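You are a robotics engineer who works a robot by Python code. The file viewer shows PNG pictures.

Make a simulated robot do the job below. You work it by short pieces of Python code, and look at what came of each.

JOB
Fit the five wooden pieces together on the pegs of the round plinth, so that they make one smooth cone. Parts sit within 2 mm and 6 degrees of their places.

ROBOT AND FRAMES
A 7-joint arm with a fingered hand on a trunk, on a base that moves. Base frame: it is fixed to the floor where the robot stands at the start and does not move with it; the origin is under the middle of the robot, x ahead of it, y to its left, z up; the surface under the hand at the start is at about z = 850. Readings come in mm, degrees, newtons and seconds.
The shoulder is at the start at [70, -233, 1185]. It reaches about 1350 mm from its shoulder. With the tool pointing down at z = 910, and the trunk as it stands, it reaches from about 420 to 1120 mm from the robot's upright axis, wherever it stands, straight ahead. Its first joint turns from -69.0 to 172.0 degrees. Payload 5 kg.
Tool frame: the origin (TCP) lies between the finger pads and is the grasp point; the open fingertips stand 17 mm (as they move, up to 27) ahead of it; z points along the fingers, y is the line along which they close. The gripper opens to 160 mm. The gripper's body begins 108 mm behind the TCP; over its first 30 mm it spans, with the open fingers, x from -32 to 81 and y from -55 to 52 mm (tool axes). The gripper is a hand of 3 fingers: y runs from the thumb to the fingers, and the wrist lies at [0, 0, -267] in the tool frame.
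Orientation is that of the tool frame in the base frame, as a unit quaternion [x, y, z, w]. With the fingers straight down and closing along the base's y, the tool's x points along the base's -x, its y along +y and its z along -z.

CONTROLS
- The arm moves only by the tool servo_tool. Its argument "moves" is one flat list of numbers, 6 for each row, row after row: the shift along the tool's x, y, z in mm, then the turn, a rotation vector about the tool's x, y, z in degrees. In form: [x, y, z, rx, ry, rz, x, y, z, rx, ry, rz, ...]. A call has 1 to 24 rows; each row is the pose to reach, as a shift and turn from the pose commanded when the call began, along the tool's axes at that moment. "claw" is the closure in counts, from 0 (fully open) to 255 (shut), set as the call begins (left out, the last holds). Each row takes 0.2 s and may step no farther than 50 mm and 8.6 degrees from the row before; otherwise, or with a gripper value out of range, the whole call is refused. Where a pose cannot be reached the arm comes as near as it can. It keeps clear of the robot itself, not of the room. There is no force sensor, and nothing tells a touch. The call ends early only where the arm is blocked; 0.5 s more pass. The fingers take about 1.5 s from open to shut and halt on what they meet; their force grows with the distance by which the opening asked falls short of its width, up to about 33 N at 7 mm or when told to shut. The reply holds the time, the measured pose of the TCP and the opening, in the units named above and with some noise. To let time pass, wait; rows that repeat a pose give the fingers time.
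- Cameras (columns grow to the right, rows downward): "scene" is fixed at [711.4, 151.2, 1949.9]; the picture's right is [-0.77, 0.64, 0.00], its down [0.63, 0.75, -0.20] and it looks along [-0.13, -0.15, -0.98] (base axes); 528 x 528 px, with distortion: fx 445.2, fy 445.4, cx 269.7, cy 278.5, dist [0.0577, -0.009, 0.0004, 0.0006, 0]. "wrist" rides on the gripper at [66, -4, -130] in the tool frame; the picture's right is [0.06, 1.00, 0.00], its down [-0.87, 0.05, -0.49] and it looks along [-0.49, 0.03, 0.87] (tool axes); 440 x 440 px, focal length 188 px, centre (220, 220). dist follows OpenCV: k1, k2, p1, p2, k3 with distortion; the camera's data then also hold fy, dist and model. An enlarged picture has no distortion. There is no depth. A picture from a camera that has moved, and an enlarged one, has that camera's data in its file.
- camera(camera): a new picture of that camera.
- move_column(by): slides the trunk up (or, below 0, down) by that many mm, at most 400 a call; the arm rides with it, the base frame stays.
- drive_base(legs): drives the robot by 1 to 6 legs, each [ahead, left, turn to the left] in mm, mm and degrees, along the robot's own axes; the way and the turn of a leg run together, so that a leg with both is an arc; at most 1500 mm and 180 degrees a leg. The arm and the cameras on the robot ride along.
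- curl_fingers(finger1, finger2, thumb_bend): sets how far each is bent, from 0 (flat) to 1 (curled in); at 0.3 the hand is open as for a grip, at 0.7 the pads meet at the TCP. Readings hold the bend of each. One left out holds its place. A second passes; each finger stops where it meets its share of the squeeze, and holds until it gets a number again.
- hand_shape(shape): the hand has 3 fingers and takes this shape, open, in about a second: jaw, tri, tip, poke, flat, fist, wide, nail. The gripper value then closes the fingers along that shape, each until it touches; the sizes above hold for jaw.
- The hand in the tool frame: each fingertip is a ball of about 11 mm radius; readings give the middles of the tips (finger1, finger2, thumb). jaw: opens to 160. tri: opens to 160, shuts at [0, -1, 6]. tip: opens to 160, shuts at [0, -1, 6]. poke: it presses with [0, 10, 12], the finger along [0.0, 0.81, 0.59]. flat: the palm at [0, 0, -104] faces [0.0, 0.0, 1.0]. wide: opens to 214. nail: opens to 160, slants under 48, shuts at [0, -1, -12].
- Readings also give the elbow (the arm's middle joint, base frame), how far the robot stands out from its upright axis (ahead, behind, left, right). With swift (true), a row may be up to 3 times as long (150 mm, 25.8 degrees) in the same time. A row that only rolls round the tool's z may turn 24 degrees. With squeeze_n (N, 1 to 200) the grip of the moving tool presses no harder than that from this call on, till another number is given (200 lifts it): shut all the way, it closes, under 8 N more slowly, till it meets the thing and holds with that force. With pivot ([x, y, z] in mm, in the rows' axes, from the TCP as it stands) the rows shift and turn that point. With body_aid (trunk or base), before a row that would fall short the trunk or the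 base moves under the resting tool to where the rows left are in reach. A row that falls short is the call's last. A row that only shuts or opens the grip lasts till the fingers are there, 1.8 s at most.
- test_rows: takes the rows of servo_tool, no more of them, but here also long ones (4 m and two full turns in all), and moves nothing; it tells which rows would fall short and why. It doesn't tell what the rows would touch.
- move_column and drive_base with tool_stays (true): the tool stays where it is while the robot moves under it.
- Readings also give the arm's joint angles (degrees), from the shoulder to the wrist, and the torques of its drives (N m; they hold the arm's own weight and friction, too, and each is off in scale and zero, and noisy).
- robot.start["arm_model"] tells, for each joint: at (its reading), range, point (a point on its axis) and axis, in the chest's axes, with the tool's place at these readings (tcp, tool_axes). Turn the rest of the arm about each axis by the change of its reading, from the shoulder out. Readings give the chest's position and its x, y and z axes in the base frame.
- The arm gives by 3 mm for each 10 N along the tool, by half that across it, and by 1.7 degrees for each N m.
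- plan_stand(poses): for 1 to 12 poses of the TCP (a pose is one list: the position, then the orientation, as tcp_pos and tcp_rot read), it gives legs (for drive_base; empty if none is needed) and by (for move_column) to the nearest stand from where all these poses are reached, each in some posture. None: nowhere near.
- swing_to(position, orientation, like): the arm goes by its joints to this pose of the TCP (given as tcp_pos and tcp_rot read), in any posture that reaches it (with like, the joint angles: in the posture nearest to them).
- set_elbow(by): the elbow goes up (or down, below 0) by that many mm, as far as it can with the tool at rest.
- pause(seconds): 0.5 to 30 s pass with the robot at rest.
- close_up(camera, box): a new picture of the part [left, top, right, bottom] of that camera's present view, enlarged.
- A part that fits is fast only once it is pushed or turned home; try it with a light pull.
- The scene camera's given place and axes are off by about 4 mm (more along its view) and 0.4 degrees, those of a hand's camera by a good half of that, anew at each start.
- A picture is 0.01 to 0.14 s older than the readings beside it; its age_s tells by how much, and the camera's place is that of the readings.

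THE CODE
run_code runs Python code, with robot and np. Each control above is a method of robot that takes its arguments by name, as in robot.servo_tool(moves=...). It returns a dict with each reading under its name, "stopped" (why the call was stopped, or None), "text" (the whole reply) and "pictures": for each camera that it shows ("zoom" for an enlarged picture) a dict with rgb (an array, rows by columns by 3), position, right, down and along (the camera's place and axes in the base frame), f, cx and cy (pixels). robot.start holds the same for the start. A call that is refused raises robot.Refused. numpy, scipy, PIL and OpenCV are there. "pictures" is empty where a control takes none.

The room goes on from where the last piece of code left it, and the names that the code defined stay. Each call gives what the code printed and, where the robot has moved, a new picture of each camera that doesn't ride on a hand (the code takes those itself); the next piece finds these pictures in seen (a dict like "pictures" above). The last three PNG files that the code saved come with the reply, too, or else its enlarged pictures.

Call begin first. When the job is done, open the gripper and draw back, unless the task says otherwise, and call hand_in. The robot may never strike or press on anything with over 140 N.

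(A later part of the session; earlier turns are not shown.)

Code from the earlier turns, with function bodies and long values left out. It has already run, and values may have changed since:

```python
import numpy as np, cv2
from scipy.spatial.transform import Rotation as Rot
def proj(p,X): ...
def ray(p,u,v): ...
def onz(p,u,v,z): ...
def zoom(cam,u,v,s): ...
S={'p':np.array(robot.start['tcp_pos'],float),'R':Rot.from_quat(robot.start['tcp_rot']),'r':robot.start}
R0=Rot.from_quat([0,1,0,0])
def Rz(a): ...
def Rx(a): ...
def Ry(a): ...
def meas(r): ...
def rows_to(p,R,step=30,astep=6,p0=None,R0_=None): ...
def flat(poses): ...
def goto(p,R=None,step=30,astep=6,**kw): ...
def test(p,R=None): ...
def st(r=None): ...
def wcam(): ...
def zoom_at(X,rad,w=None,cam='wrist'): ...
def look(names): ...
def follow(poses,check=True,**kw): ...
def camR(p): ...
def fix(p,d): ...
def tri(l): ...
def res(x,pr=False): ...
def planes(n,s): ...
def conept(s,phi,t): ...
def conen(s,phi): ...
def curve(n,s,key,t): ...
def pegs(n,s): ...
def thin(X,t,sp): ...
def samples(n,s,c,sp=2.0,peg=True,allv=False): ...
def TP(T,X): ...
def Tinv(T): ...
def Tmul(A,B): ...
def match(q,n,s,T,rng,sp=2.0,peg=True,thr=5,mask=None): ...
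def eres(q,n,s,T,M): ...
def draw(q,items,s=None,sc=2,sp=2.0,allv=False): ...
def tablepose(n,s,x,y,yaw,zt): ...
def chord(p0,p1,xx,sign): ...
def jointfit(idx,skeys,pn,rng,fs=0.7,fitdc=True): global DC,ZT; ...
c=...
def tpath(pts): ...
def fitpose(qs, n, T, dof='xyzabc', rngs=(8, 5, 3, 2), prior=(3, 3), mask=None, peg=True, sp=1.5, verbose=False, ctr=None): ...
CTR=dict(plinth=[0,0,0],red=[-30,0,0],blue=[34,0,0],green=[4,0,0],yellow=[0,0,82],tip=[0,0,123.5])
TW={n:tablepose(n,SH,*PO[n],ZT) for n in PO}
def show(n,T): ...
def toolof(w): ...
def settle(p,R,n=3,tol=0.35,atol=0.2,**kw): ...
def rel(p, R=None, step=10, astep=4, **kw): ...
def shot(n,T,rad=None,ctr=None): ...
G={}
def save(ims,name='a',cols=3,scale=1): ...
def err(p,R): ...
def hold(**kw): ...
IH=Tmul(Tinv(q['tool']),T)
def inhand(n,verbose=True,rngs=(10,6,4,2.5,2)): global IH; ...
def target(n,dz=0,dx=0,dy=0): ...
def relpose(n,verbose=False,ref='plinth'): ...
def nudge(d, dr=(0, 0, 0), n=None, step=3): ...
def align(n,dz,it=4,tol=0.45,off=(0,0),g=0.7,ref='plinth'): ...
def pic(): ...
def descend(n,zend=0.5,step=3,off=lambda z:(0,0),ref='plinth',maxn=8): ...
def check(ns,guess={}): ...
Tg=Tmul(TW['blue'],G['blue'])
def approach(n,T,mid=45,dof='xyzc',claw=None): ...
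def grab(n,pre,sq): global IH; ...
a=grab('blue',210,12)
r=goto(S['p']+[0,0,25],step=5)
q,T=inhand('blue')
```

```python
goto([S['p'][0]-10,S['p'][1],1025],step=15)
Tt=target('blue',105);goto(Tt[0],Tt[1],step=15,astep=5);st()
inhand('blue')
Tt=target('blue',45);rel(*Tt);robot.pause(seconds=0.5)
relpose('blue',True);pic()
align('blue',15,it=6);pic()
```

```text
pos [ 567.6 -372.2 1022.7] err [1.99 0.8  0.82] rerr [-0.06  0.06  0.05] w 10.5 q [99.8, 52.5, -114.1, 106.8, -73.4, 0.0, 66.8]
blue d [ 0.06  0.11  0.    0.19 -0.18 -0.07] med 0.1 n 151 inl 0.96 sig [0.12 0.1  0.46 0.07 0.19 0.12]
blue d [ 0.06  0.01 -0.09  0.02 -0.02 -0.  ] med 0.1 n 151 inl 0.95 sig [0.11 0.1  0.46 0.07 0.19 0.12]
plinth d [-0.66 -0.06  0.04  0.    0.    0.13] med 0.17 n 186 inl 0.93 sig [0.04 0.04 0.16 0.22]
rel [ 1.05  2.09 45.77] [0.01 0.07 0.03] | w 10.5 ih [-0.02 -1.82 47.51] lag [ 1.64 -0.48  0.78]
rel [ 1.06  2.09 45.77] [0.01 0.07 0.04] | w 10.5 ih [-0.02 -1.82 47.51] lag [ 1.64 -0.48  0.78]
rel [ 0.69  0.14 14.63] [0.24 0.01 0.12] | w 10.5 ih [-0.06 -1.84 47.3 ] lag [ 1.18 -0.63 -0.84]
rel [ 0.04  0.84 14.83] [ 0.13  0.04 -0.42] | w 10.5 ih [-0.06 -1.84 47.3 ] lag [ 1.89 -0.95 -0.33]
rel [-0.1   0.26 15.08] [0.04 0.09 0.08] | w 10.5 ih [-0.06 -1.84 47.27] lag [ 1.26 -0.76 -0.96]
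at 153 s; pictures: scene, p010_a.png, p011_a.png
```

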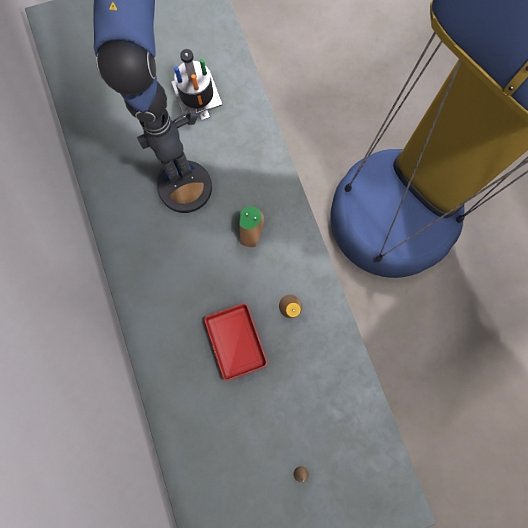

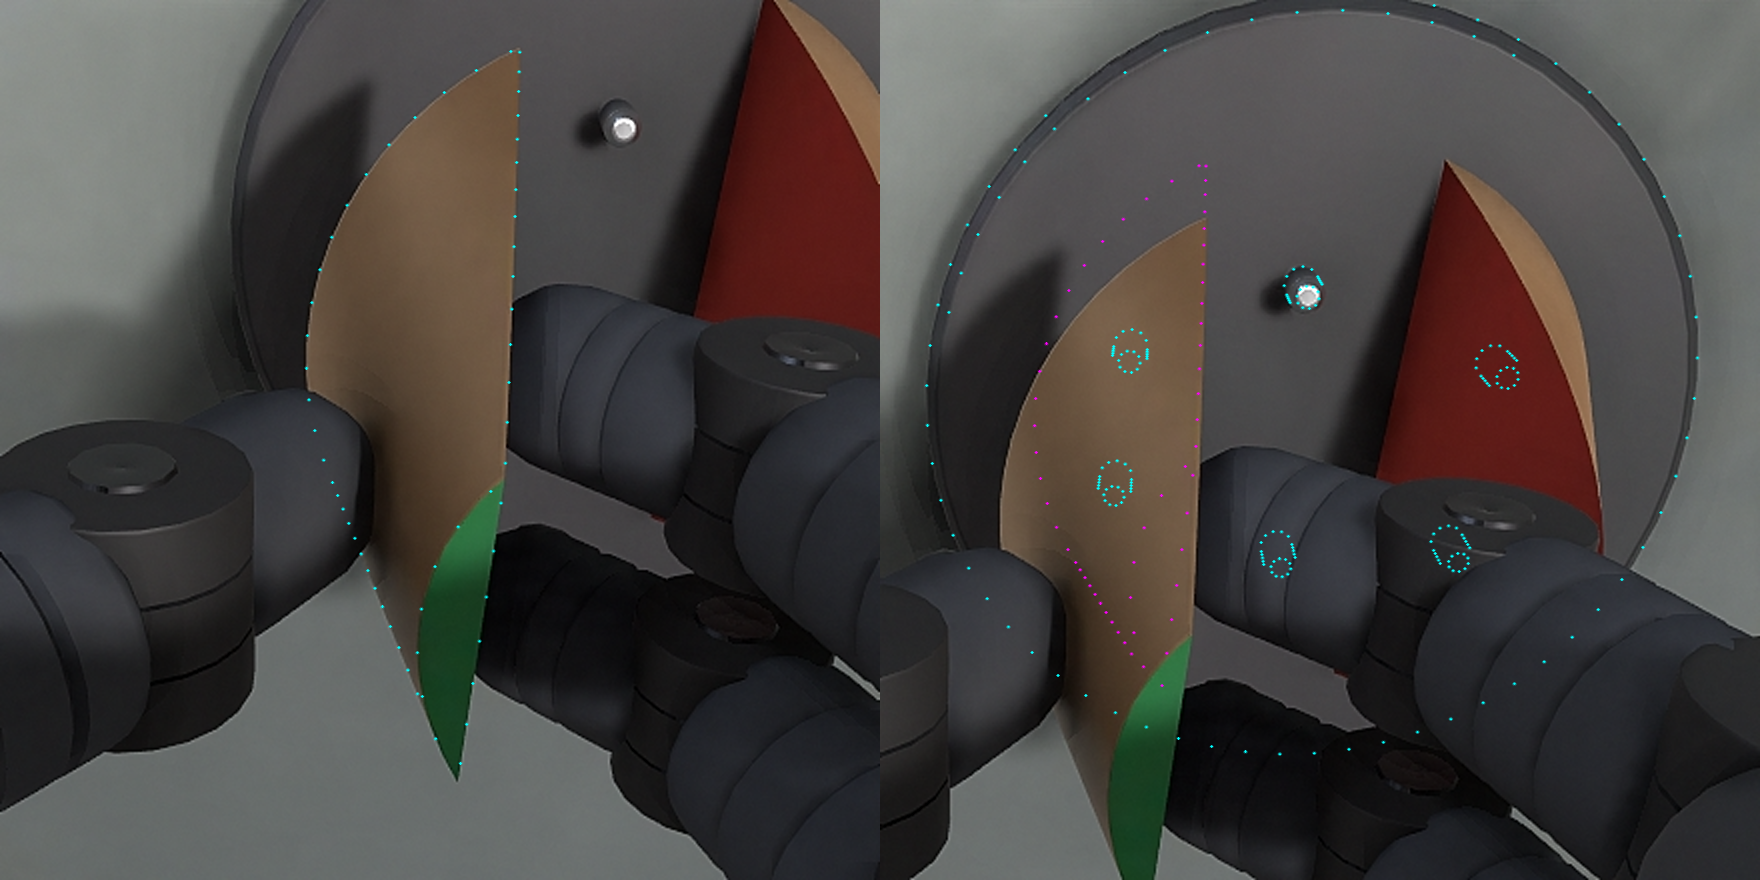

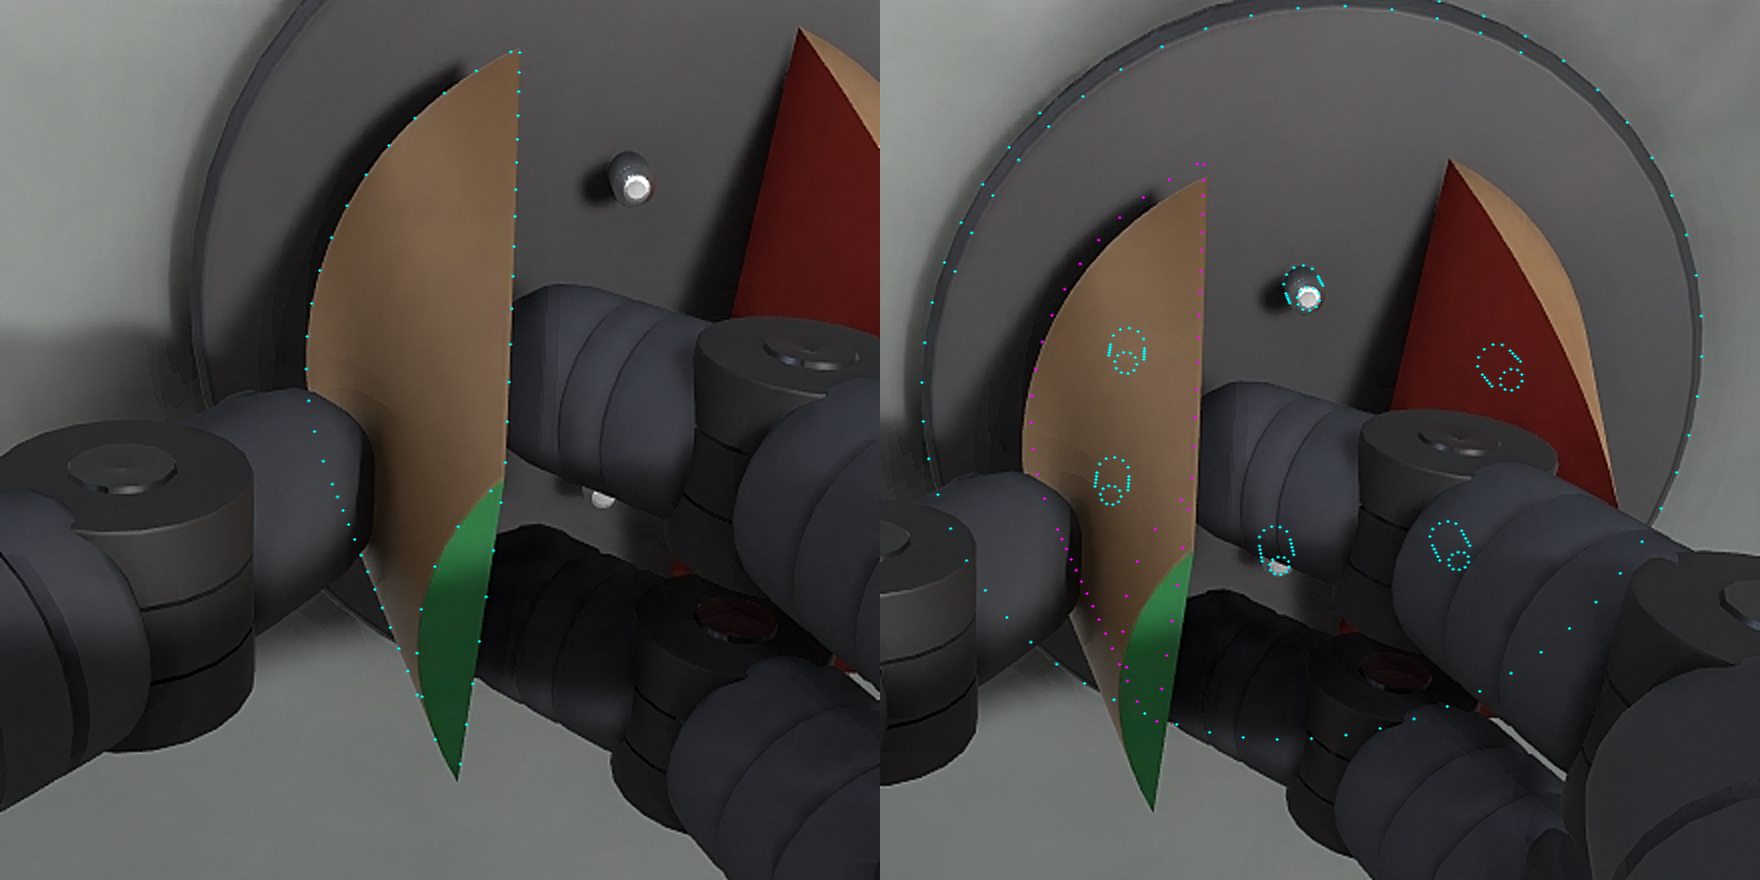

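```python
descend('blue',off=lambda z:(0.25,0));pic()
```

```text
rel [-0.05 -0.4  11.92] [-0.01  0.14  0.02] | w 10.5 ih [-0.07 -1.83 47.21] lag [ 0.28 -0.47 -0.34]
rel [-0.16  0.51  8.95] [0.07 0.11 0.03] | w 10.5 ih [-0.09 -1.85 47.23] lag [ 1.93 -1.18  0.63]
rel [0.04 0.31 5.88] [0.05 0.14 0.08] | w 10.5 ih [-0.1  -1.84 47.2 ] lag [ 2.76 -1.22  0.1 ]
rel [0.32 0.13 3.22] [ 0.04  0.14 -0.03] | w 10.5 ih [-0.16 -1.83 47.22] lag [ 1.9  -0.46 -1.26]
rel [ 0.52 -0.3   0.5 ] [ 0.02  0.2  -0.08] | w 10.5 ih [-0.23 -1.47 47.06] lag [ 0.69 -0.43  0.51]
at 159 s; pictures: scene, p012_a.png
```

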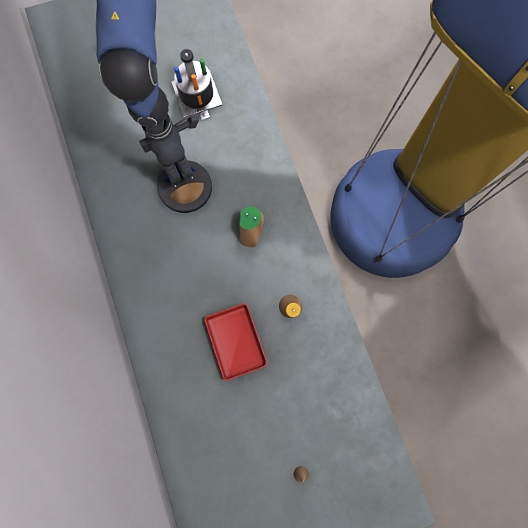

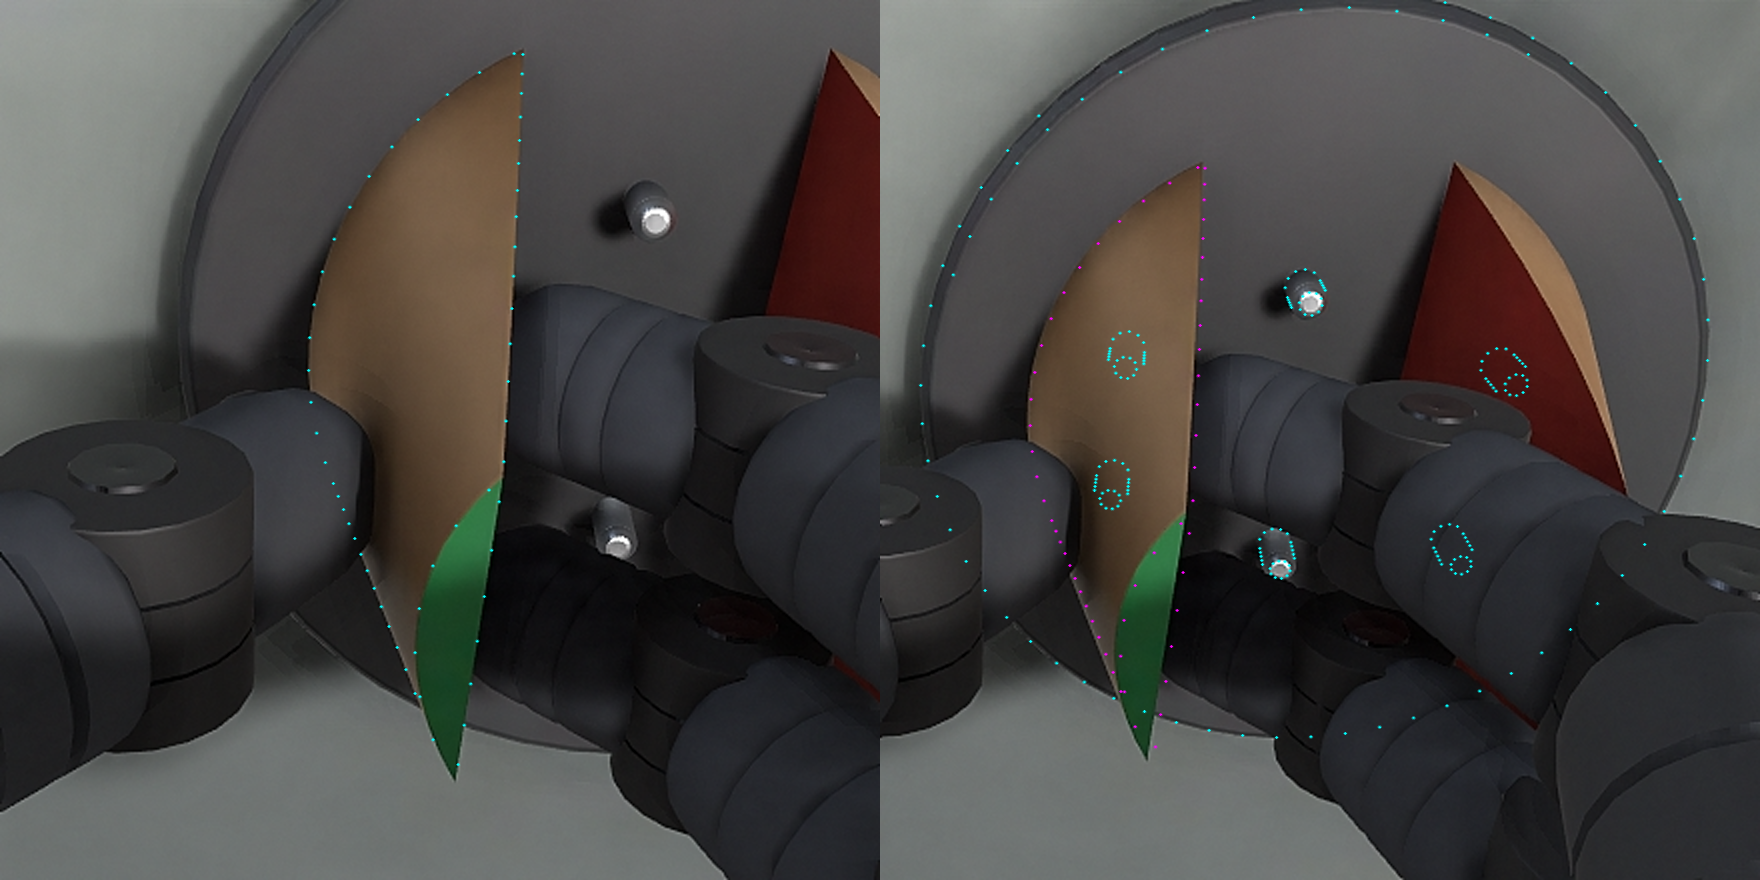

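```python
nudge([0,0,-1.3]);relpose('blue')
r=hold(claw=222);r=hold(claw=205);print(r['grip_width'],r['fingertips'])
goto(S['p']+[0,0,90],step=8);robot.pause(seconds=0.5)
check(['red','blue'])
```

```text
rel [ 0.51 -0.32  0.07] [0.29 0.06 0.05] | w 10.5 ih [-0.43 -1.61 46.86] lag [ 1.25 -0.47  1.15]
31.1 [[14.8, 25.6, 6.2], [-14.7, 26.0, 6.2], [0.3, -27.3, 5.8]]
plinth d [-1.35  0.6  -0.12  0.    0.    0.16] med 0.15 n 249 inl 0.96 sig [0.03 0.03 0.12 0.18]
red d [-0.42  0.15  0.62  0.04 -0.11  0.31] med 0.1 n 162 inl 0.94 sig [0.11 0.17 0.76 0.07 0.31 0.14]
   red off [-0.03 -0.44  0.62] [0.09 0.07 0.31]
blue d [-0.46 -0.37 -0.24 -0.01  0.21  0.07] med 0.15 n 172 inl 0.96 sig [0.12 0.1  0.66 0.06 0.14 0.12]
   blue off [ 0.48 -0.33 -0.24] [-0.2  -0.07  0.07]
at 166 s; pictures: scene, p013_chk.png
```

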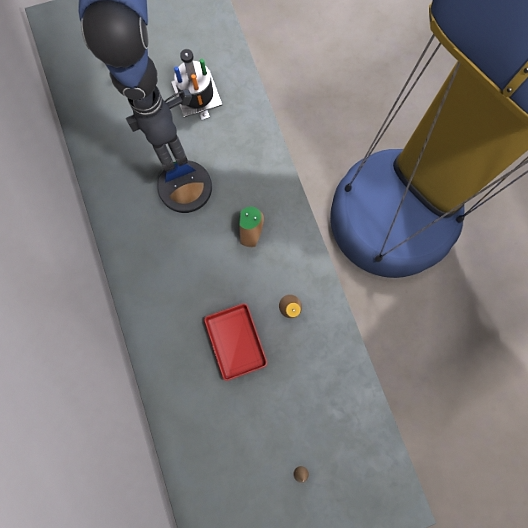

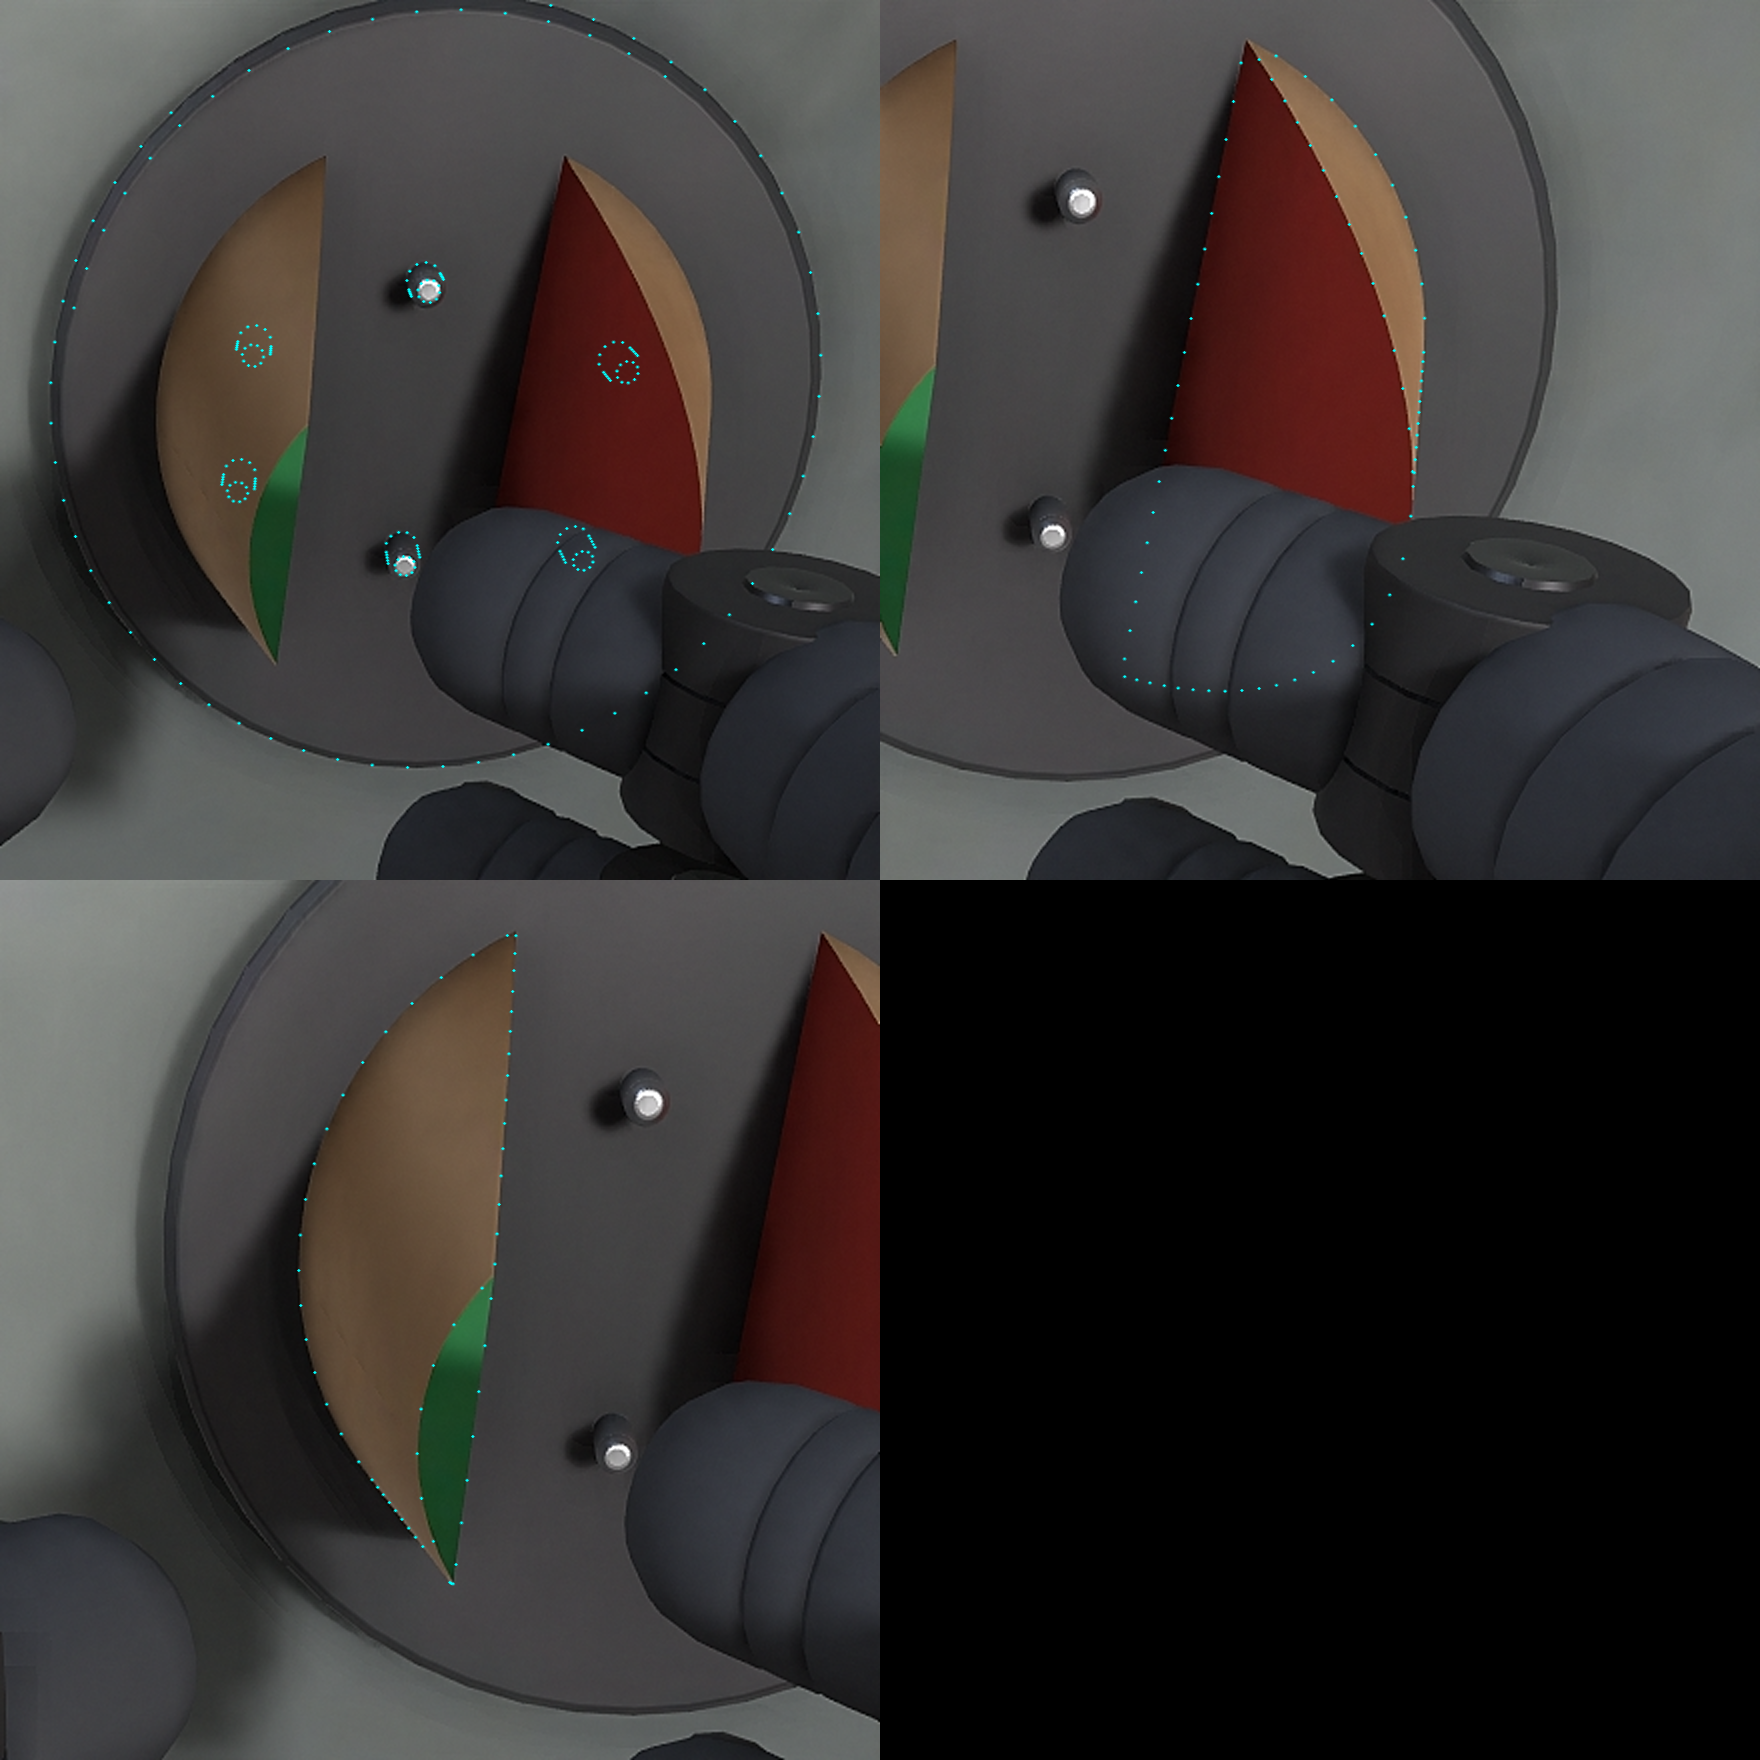

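```python
G['green']=(np.array([0.5,0.4,60.]),Rz(180)*R0)
Tg=Tmul(TW['green'],G['green']);print(Tg[0],Tg[1].apply([0,1,0]))
goto([S['p'][0],S['p'][1],1040]);goto([Tg[0][0],Tg[0][1],1040],Rz(60)*R0,claw=75);goto([Tg[0][0],Tg[0][1],1040],Tg[1]);goto(Tg[0]+[0,0,85],Tg[1],step=15);robot.pause(seconds=1);st()
q=shot('green',TW['green']);T=fitpose([q],'green',TW['green'],'xyzc',rngs=(12,8,5,3,2),verbose=True);show('green',T)
save([draw(q,[('green',T)],sp=4),cv2.resize(wcam()['rgb'],None,fx=2,fy=2)],'a')
```

```text
[ 512.48 -145.73  913.51] [-0.7  -0.72  0.  ]
pos [ 513.9 -145.1  997. ] err [ 1.42  0.63 -1.51] rerr [-0.19  0.45 -0.12] w 112.2 q [106.2, 30.9, -125.1, 115.4, -60.6, 1.7, -55.0]
green d [ 0.8  -0.49  0.72  0.    0.   -0.07] med 0.13 n 438 inl 0.94 sig [0.03 0.03 0.12 0.05]
green at [ 515.5  -148.95  854.23] yaw -44.37 lean [0. 0.]
at 175 s; pictures: scene, p014_a.png
```

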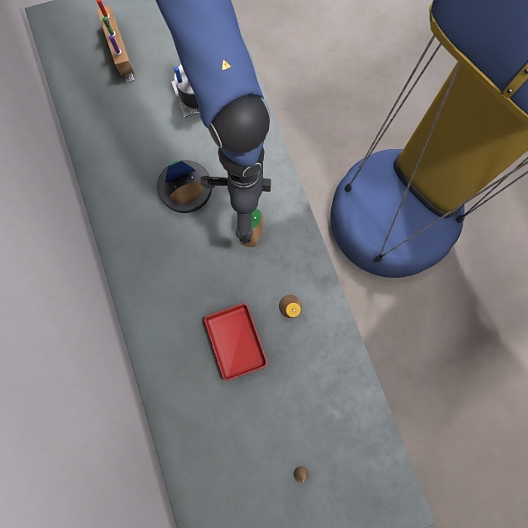

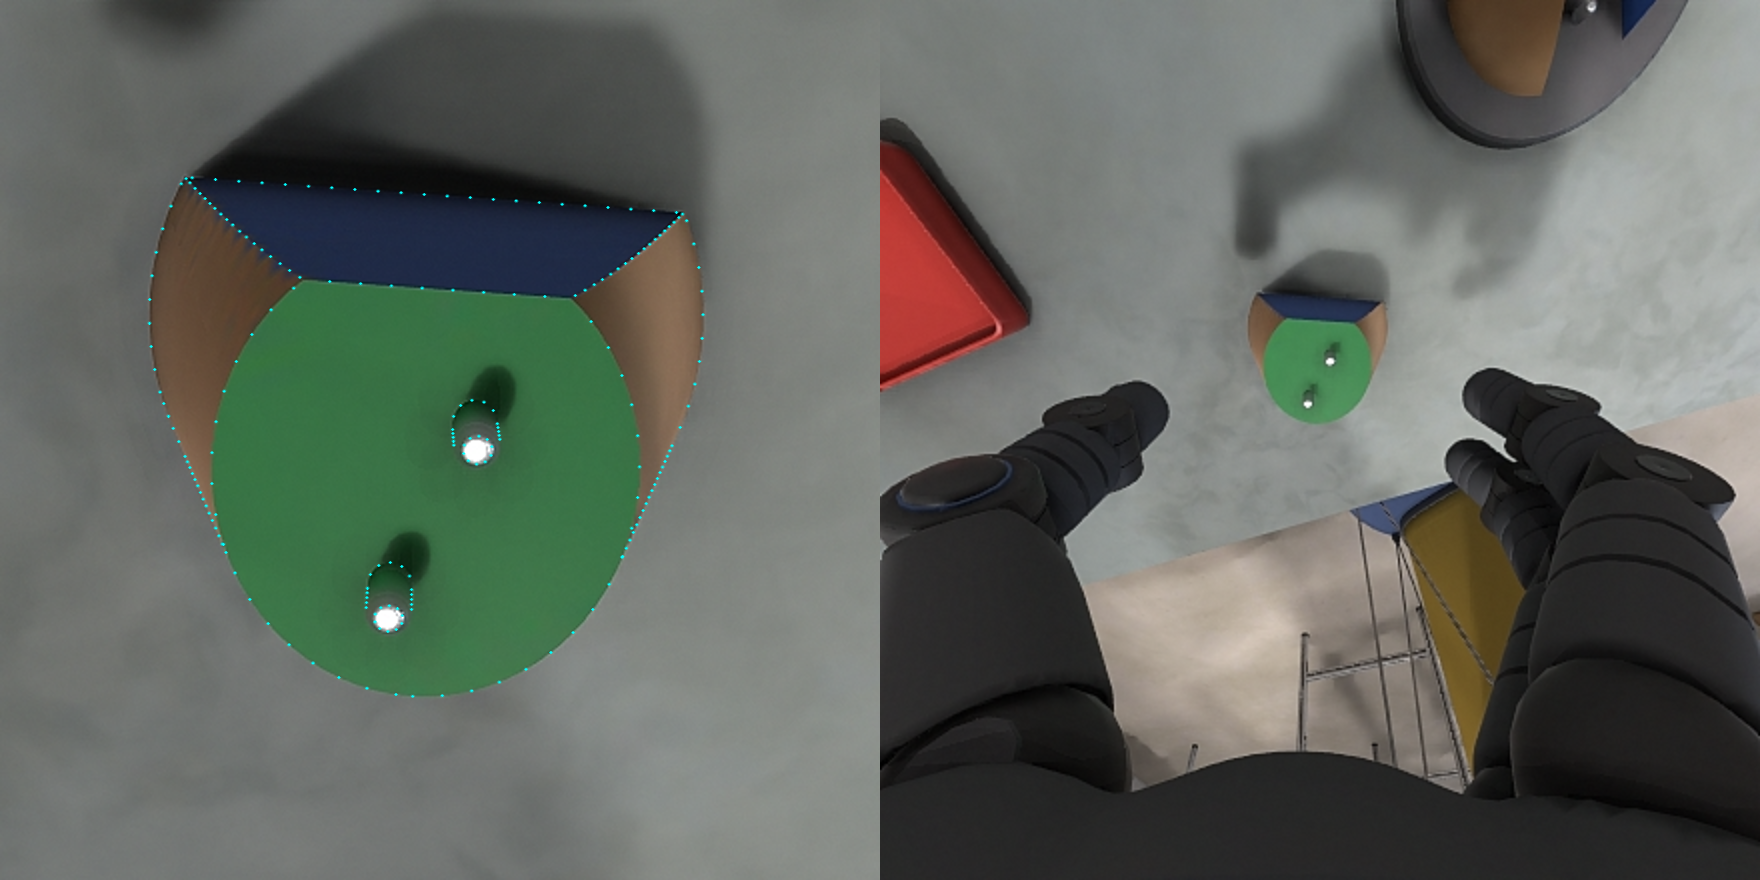

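```python
q,T=approach('green',T,mid=50)
a=grab('green',120,18)
r=goto(S['p']+[0,0,25],step=5);print(r['grip_width'],r['fingertips'])
q,T=inhand('green');show('green',T)
robot.pause(seconds=2);q,T=inhand('green');show('green',T)
save([a,draw(q,[('green',T)],sp=4)],'a')
```

```text
green d [-0.4   0.02 -0.29  0.    0.    0.03] med 0.15 n 442 inl 0.95 sig [0.03 0.03 0.1  0.05]
50 (array([ 0.27, -0.21,  0.16]), array([ 0.1 , -0.34, -0.14]))
green d [-1.13  0.77  0.53  0.    0.    0.1 ] med 0.12 n 426 inl 0.95 sig [0.03 0.03 0.07 0.06]
0 (array([ 0.19, -0.49, -0.04]), array([ 0.16, -0.01,  0.38]))
green d [-0.    0.01  0.01  0.    0.    0.  ] med 0.13 n 427 inl 0.96 sig [0.03 0.03 0.07]
84.4 [[14.9, 52.4, 6.3], [-15.2, 51.8, 6.2], [-0.4, -53.9, 5.0]]
62.1 [[16.0, 40.2, 6.2], [-14.4, 40.9, 6.0], [0.3, -44.4, 4.6]]
green d [-0.12  0.15  0.04  0.05  0.02  0.03] med 0.16 n 394 inl 0.93 sig [0.05 0.05 0.08 0.05 0.05 0.06]
green at [ 513.86 -148.01  854.53] yaw -44.22 lean [ 0.02 -0.05]
44.2 [[14.5, 26.4, 4.5], [-14.5, 35.3, 6.7], [-0.5, -28.1, 1.9]]
green d [-0.76  1.15 -2.24  0.98  0.49 -0.4 ] med 0.27 n 140 inl 0.67 sig [0.16 0.14 0.27 0.14 0.12 0.13]
green at [ 511.98 -148.89  879.02] yaw -44.68 lean [ 0.29 -1.07]
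green d [-0.43  0.22 -1.61  0.53 -0.38 -0.3 ] med 0.32 n 138 inl 0.64 sig [0.15 0.13 0.31 0.13 0.12 0.13]
green at [ 514.53 -149.4   879.71] yaw -44.90 lean [-0.1  -1.61]
at 186 s; pictures: scene, p015_a.png
```

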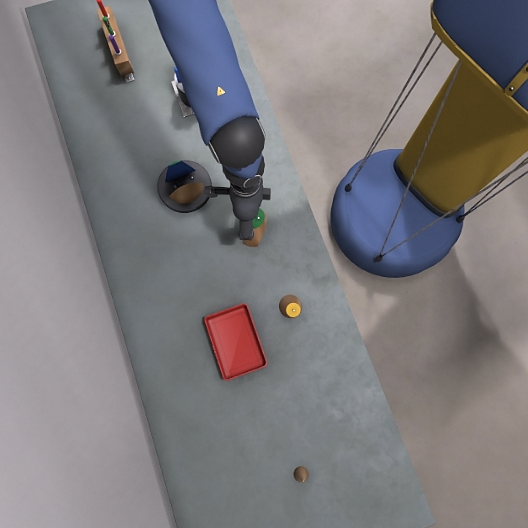

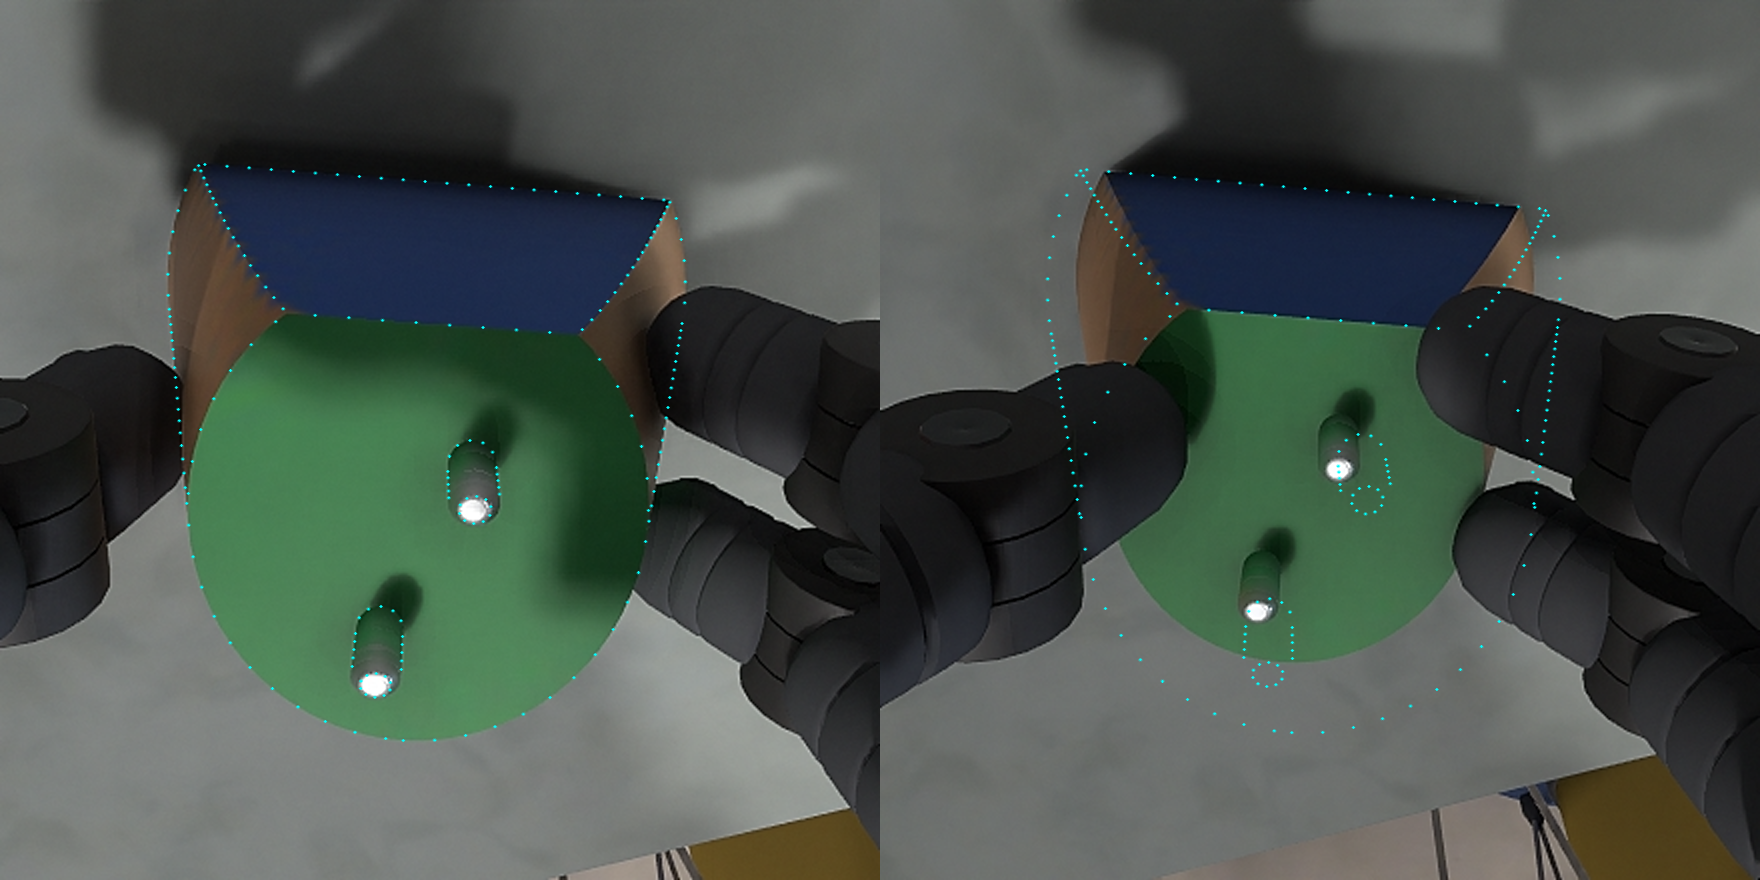

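```python
r=hold(claw=70);print(r['grip_width'])
robot.pause(seconds=0.5)
q=shot('green',TW['green']);T=fitpose([q],'green',TW['green'],rngs=(12,8,5,3,2),verbose=True);show('green',T)
T=fitpose([q],'green',TW['green'],'xyzc',rngs=(12,8,5,3,2))
G['green']=(np.array([0.5,0.4,50.]),Rz(180)*R0)
q,T=approach('green',T,mid=15)
a=grab('green',110,200)
for i in range(3):
    r=robot.pause(seconds=0.5);print(r['grip_width'],r['fingertips'],r['joint torques'])
c=np.array(CTR['green'],float)
for i in range(3):
    r=goto(S['p']+[0,0,2],step=1);r=robot.pause(seconds=0.5);q,T=inhand('green',False);show('green',T);print('   ',TP(IH,c),r['grip_width'],r['fingertips'],r['joint torques'])
save([a,draw(q,[('green',T)],sp=4)],'a')
```

```text
113.9
green d [-1.68  3.79  0.15  1.38  0.63 -2.22] med 0.77 n 228 inl 0.51 sig [0.12 0.11 0.18 0.09 0.11 0.15]
green at [ 512.29 -144.37  854.62] yaw -46.46 lean [ 0.6  -1.39]
green d [-3.42  2.72 -0.55  0.    0.    3.57] med 0.17 n 429 inl 0.97 sig [0.04 0.04 0.07 0.06]
Traceback (most recent call last):
  File "code31", line 7, in <module>
    q,T=approach('green',T,mid=15)
        ~~~~~~~~^^^^^^^^^^^^^^^^^^
  File "code25", line 8, in approach
    assert np.linalg.norm(TP(T,np.array(CTR[n],float))-TP(TW[n],np.array(CTR[n],float)))<4
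           ^^^^^^^^^^^^^^^^^^^^^^^^^^^^^^^^^^^^^^^^^^^^^^^^^^^^^^^^^^^^^^^^^^^^^^^^^^^^^^^
AssertionError
at 189 s; pictures: scene, 572_zoom.png, 578_zoom.png
```

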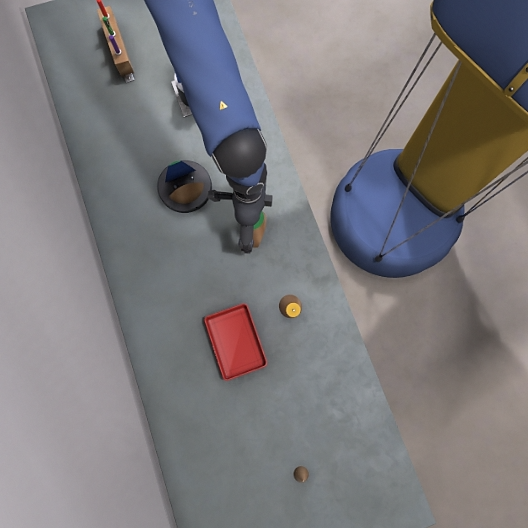

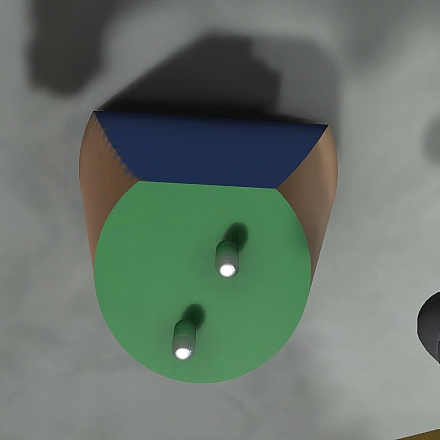

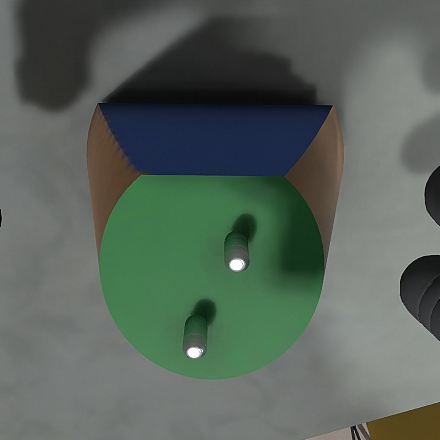

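```python
q=shot('green',TW['green']);T=fitpose([q],'green',TW['green'],'xyc',rngs=(25,18,12,8,5,3,2),verbose=True,prior=(10,10));T=fitpose([q],'green',T,'xyzc',verbose=True);show('green',T)
q,T=approach('green',T,mid=15)
a=grab('green',110,200)
for i in range(3):
    r=robot.pause(seconds=0.5);print(r['grip_width'],r['fingertips'],r['joint torques'])
c=np.array(CTR['green'],float)
for i in range(3):
    r=goto(S['p']+[0,0,2],step=1);r=robot.pause(seconds=0.5);q,T=inhand('green',False,rngs=(16,10,6,4,2.5,2));show('green',T);print('   ',TP(IH,c),r['grip_width'],r['fingertips'],r['joint torques'])
save([a,draw(q,[('green',T)],sp=4)],'a')
```

```text
green d [-3.26  2.55  0.    0.    0.    3.6 ] med 0.38 n 428 inl 0.86 sig [0.03 0.03 0.06]
green d [-0.17  0.18 -0.55  0.    0.   -0.03] med 0.17 n 429 inl 0.97 sig [0.04 0.04 0.07 0.06]
green at [ 509.76 -142.81  854.71] yaw -43.23 lean [0. 0.]
green d [ 2.04  0.56 -1.16  0.    0.   -0.14] med 0.14 n 429 inl 0.96 sig [0.03 0.03 0.07 0.06]
15 (array([0.43, 0.14, 0.17]), array([-0.17,  0.03,  0.03]))
green d [-1.71  0.13  0.44  0.    0.    0.06] med 0.13 n 422 inl 0.94 sig [0.03 0.03 0.06 0.06]
0 (array([-0.1 , -0.12, -0.82]), array([-0.15,  0.07,  0.06]))
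green d [-0.01 -0.01 -0.01  0.    0.    0.  ] med 0.14 n 422 inl 0.93 sig [0.03 0.03 0.06]
90.6 [[15.2, 54.7, 5.7], [-15.0, 54.8, 6.1], [-0.2, -58.4, 4.4]]
66.8 [[15.4, 43.9, 5.8], [-14.8, 43.3, 6.2], [0.7, -44.6, 4.5]]
green d [ 0.61 -0.96 -0.39 -0.1  -0.06  0.1 ] med 0.16 n 395 inl 0.9 sig [0.05 0.05 0.07 0.05 0.05 0.07]
green at [ 510.7  -143.09  853.59] yaw -43.22 lean [-0.06  0.1 ]
66.8 [[15.4, 43.9, 5.8], [-14.8, 43.3, 6.2], [0.7, -44.6, 4.5]] [50.82, 4.15, 9.66, 4.29, -0.56, 0.12, -0.06]
66.8 [[15.4, 43.9, 5.8], [-14.8, 43.3, 6.2], [0.7, -44.6, 4.5]] [50.52, 4.32, 9.62, 4.34, -0.58, 0.15, -0.02]
66.8 [[15.4, 43.9, 5.8], [-14.8, 43.3, 6.2], [0.7, -44.6, 4.5]] [50.48, 4.34, 9.64, 4.3, -0.54, 0.15, -0.04]
green at [ 509.03 -142.71  854.14] yaw -42.40 lean [ 0.05 -0.05]
    [ 2.19  1.04 51.21] 65.7 [[14.6, 43.1, 5.2], [-14.8, 43.3, 6.2], [0.7, -44.6, 4.5]] [52.12, 4.98, 10.46, 3.31, -0.31, -0.3, -0.02]
green at [ 509.39 -142.06  855.85] yaw -41.91 lean [0.03 0.28]
    [ 1.61  1.21 53.26] 65.2 [[14.6, 41.3, 5.8], [-14.8, 43.3, 6.2], [-0.5, -44.4, 4.5]] [53.33, 3.34, 11.32, 3.55, -0.16, -0.09, 0.01]
green at [ 507.66 -140.83  853.91] yaw -41.77 lean [0.03 0.  ]
    [ 0.24  1.14 55.7 ] 64.0 [[15.4, 41.2, 6.2], [-14.8, 43.3, 6.2], [-0.8, -42.8, 4.0]] [51.81, 4.32, 10.52, 3.77, -0.23, -0.02, -0.03]
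at 200 s; pictures: scene, p016_a.png
```

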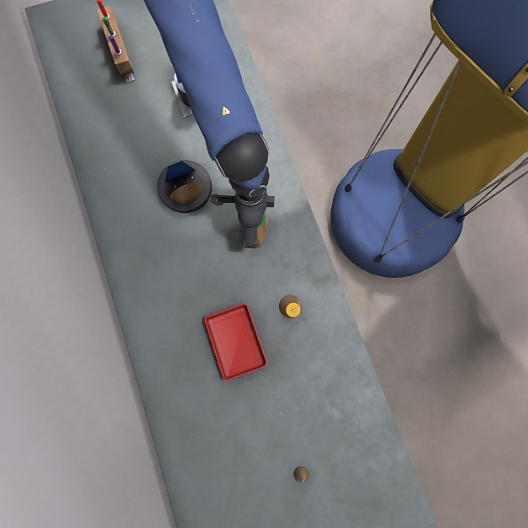

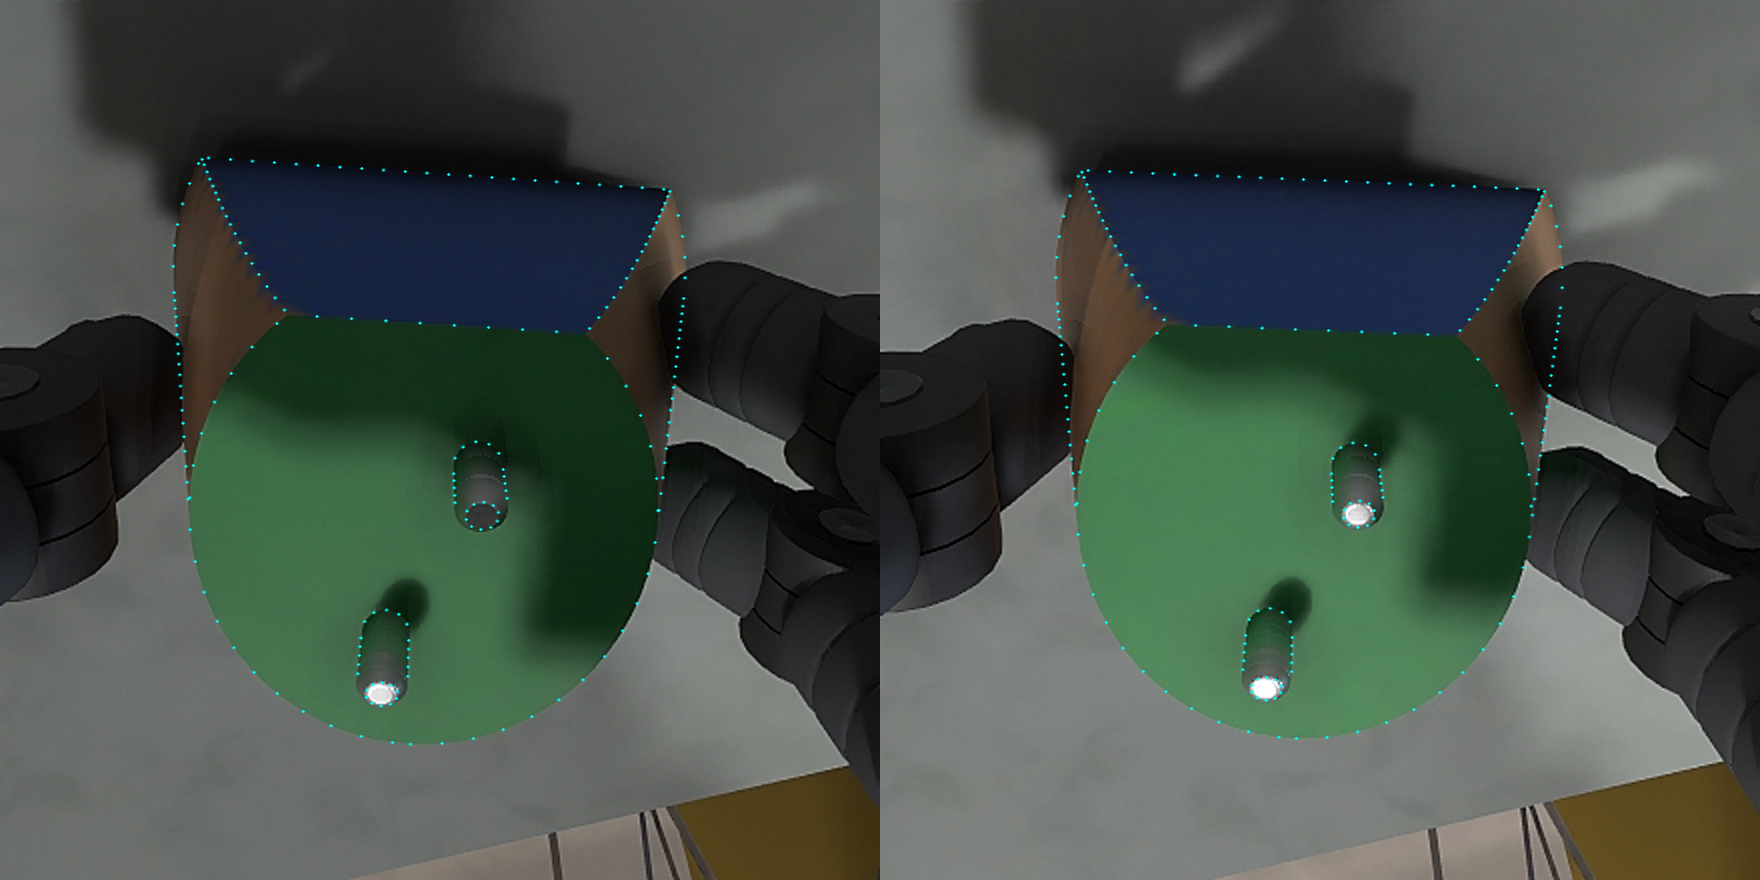

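```python
r=hold(claw=110);r=hold(claw=70);print(r['grip_width'])
def refit(n,T=None,show_=True):
    T=T or TW[n];q=shot(n,T);T=fitpose([q],n,T,'xyc',rngs=(25,18,12,8,5,3,2),prior=(10,10));T=fitpose([q],n,T,'xyzc',verbose=True);show(n,T);TW[n]=T;return q,T
q,T=refit('green')
goto(S['p']+[0,0,110],step=12)
ws=[]
for sh in ('tri','tip','nail'):
    r=robot.hand_shape(shape=sh);print(sh,r['grip_width'],r['fingertips'])
    for c in (130,205):
        r=hold(claw=c);print(sh,c,r['grip_width'],r['fingertips']);ws.append(zoom('wrist',220,215,220))
r=robot.hand_shape(shape='jaw');r=hold(claw=75)
save([ws[i] for i in(0,2,4,1,3,5)],'a',3,1.3)
```

```text
109.9
green d [-0.15  0.14 -0.47  0.    0.   -0.04] med 0.18 n 425 inl 0.95 sig [0.04 0.03 0.07 0.06]
green at [ 507.97 -141.48  853.52] yaw -41.71 lean [0. 0.]
tri 159.4 [[14.9, 89.7, 5.9], [-14.8, 88.6, 7.0], [-0.2, -91.9, 4.5]]
tri 130 77.4 [[15.3, 49.4, 6.1], [-14.9, 49.4, 6.4], [-0.5, -50.6, 5.1]]
tri 205 29.6 [[14.7, 25.9, 7.2], [-15.4, 25.8, 6.1], [0.2, -26.9, 5.1]]
tip 159.9 [[14.9, 89.9, 7.1], [-15.0, 89.4, 6.7], [-0.5, -89.3, 5.6]]
tip 130 78.6 [[14.9, 48.8, 5.9], [-15.3, 49.0, 6.8], [-0.5, -52.2, 5.3]]
tip 205 28.8 [[15.4, 26.1, 5.3], [-14.8, 26.2, 7.1], [0.5, -26.6, 4.5]]
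nail 159.1 [[15.0, 88.8, 6.4], [-14.8, 89.0, 6.7], [-0.3, -90.0, 5.5]]
nail 130 78.4 [[15.0, 49.7, 6.3], [-14.7, 49.1, 5.8], [-0.2, -51.8, 5.7]]
nail 205 29.5 [[15.0, 23.5, -12.7], [-14.8, 23.0, -13.0], [0.6, -24.7, -15.4]]
at 226 s; pictures: scene, p017_a.png
```

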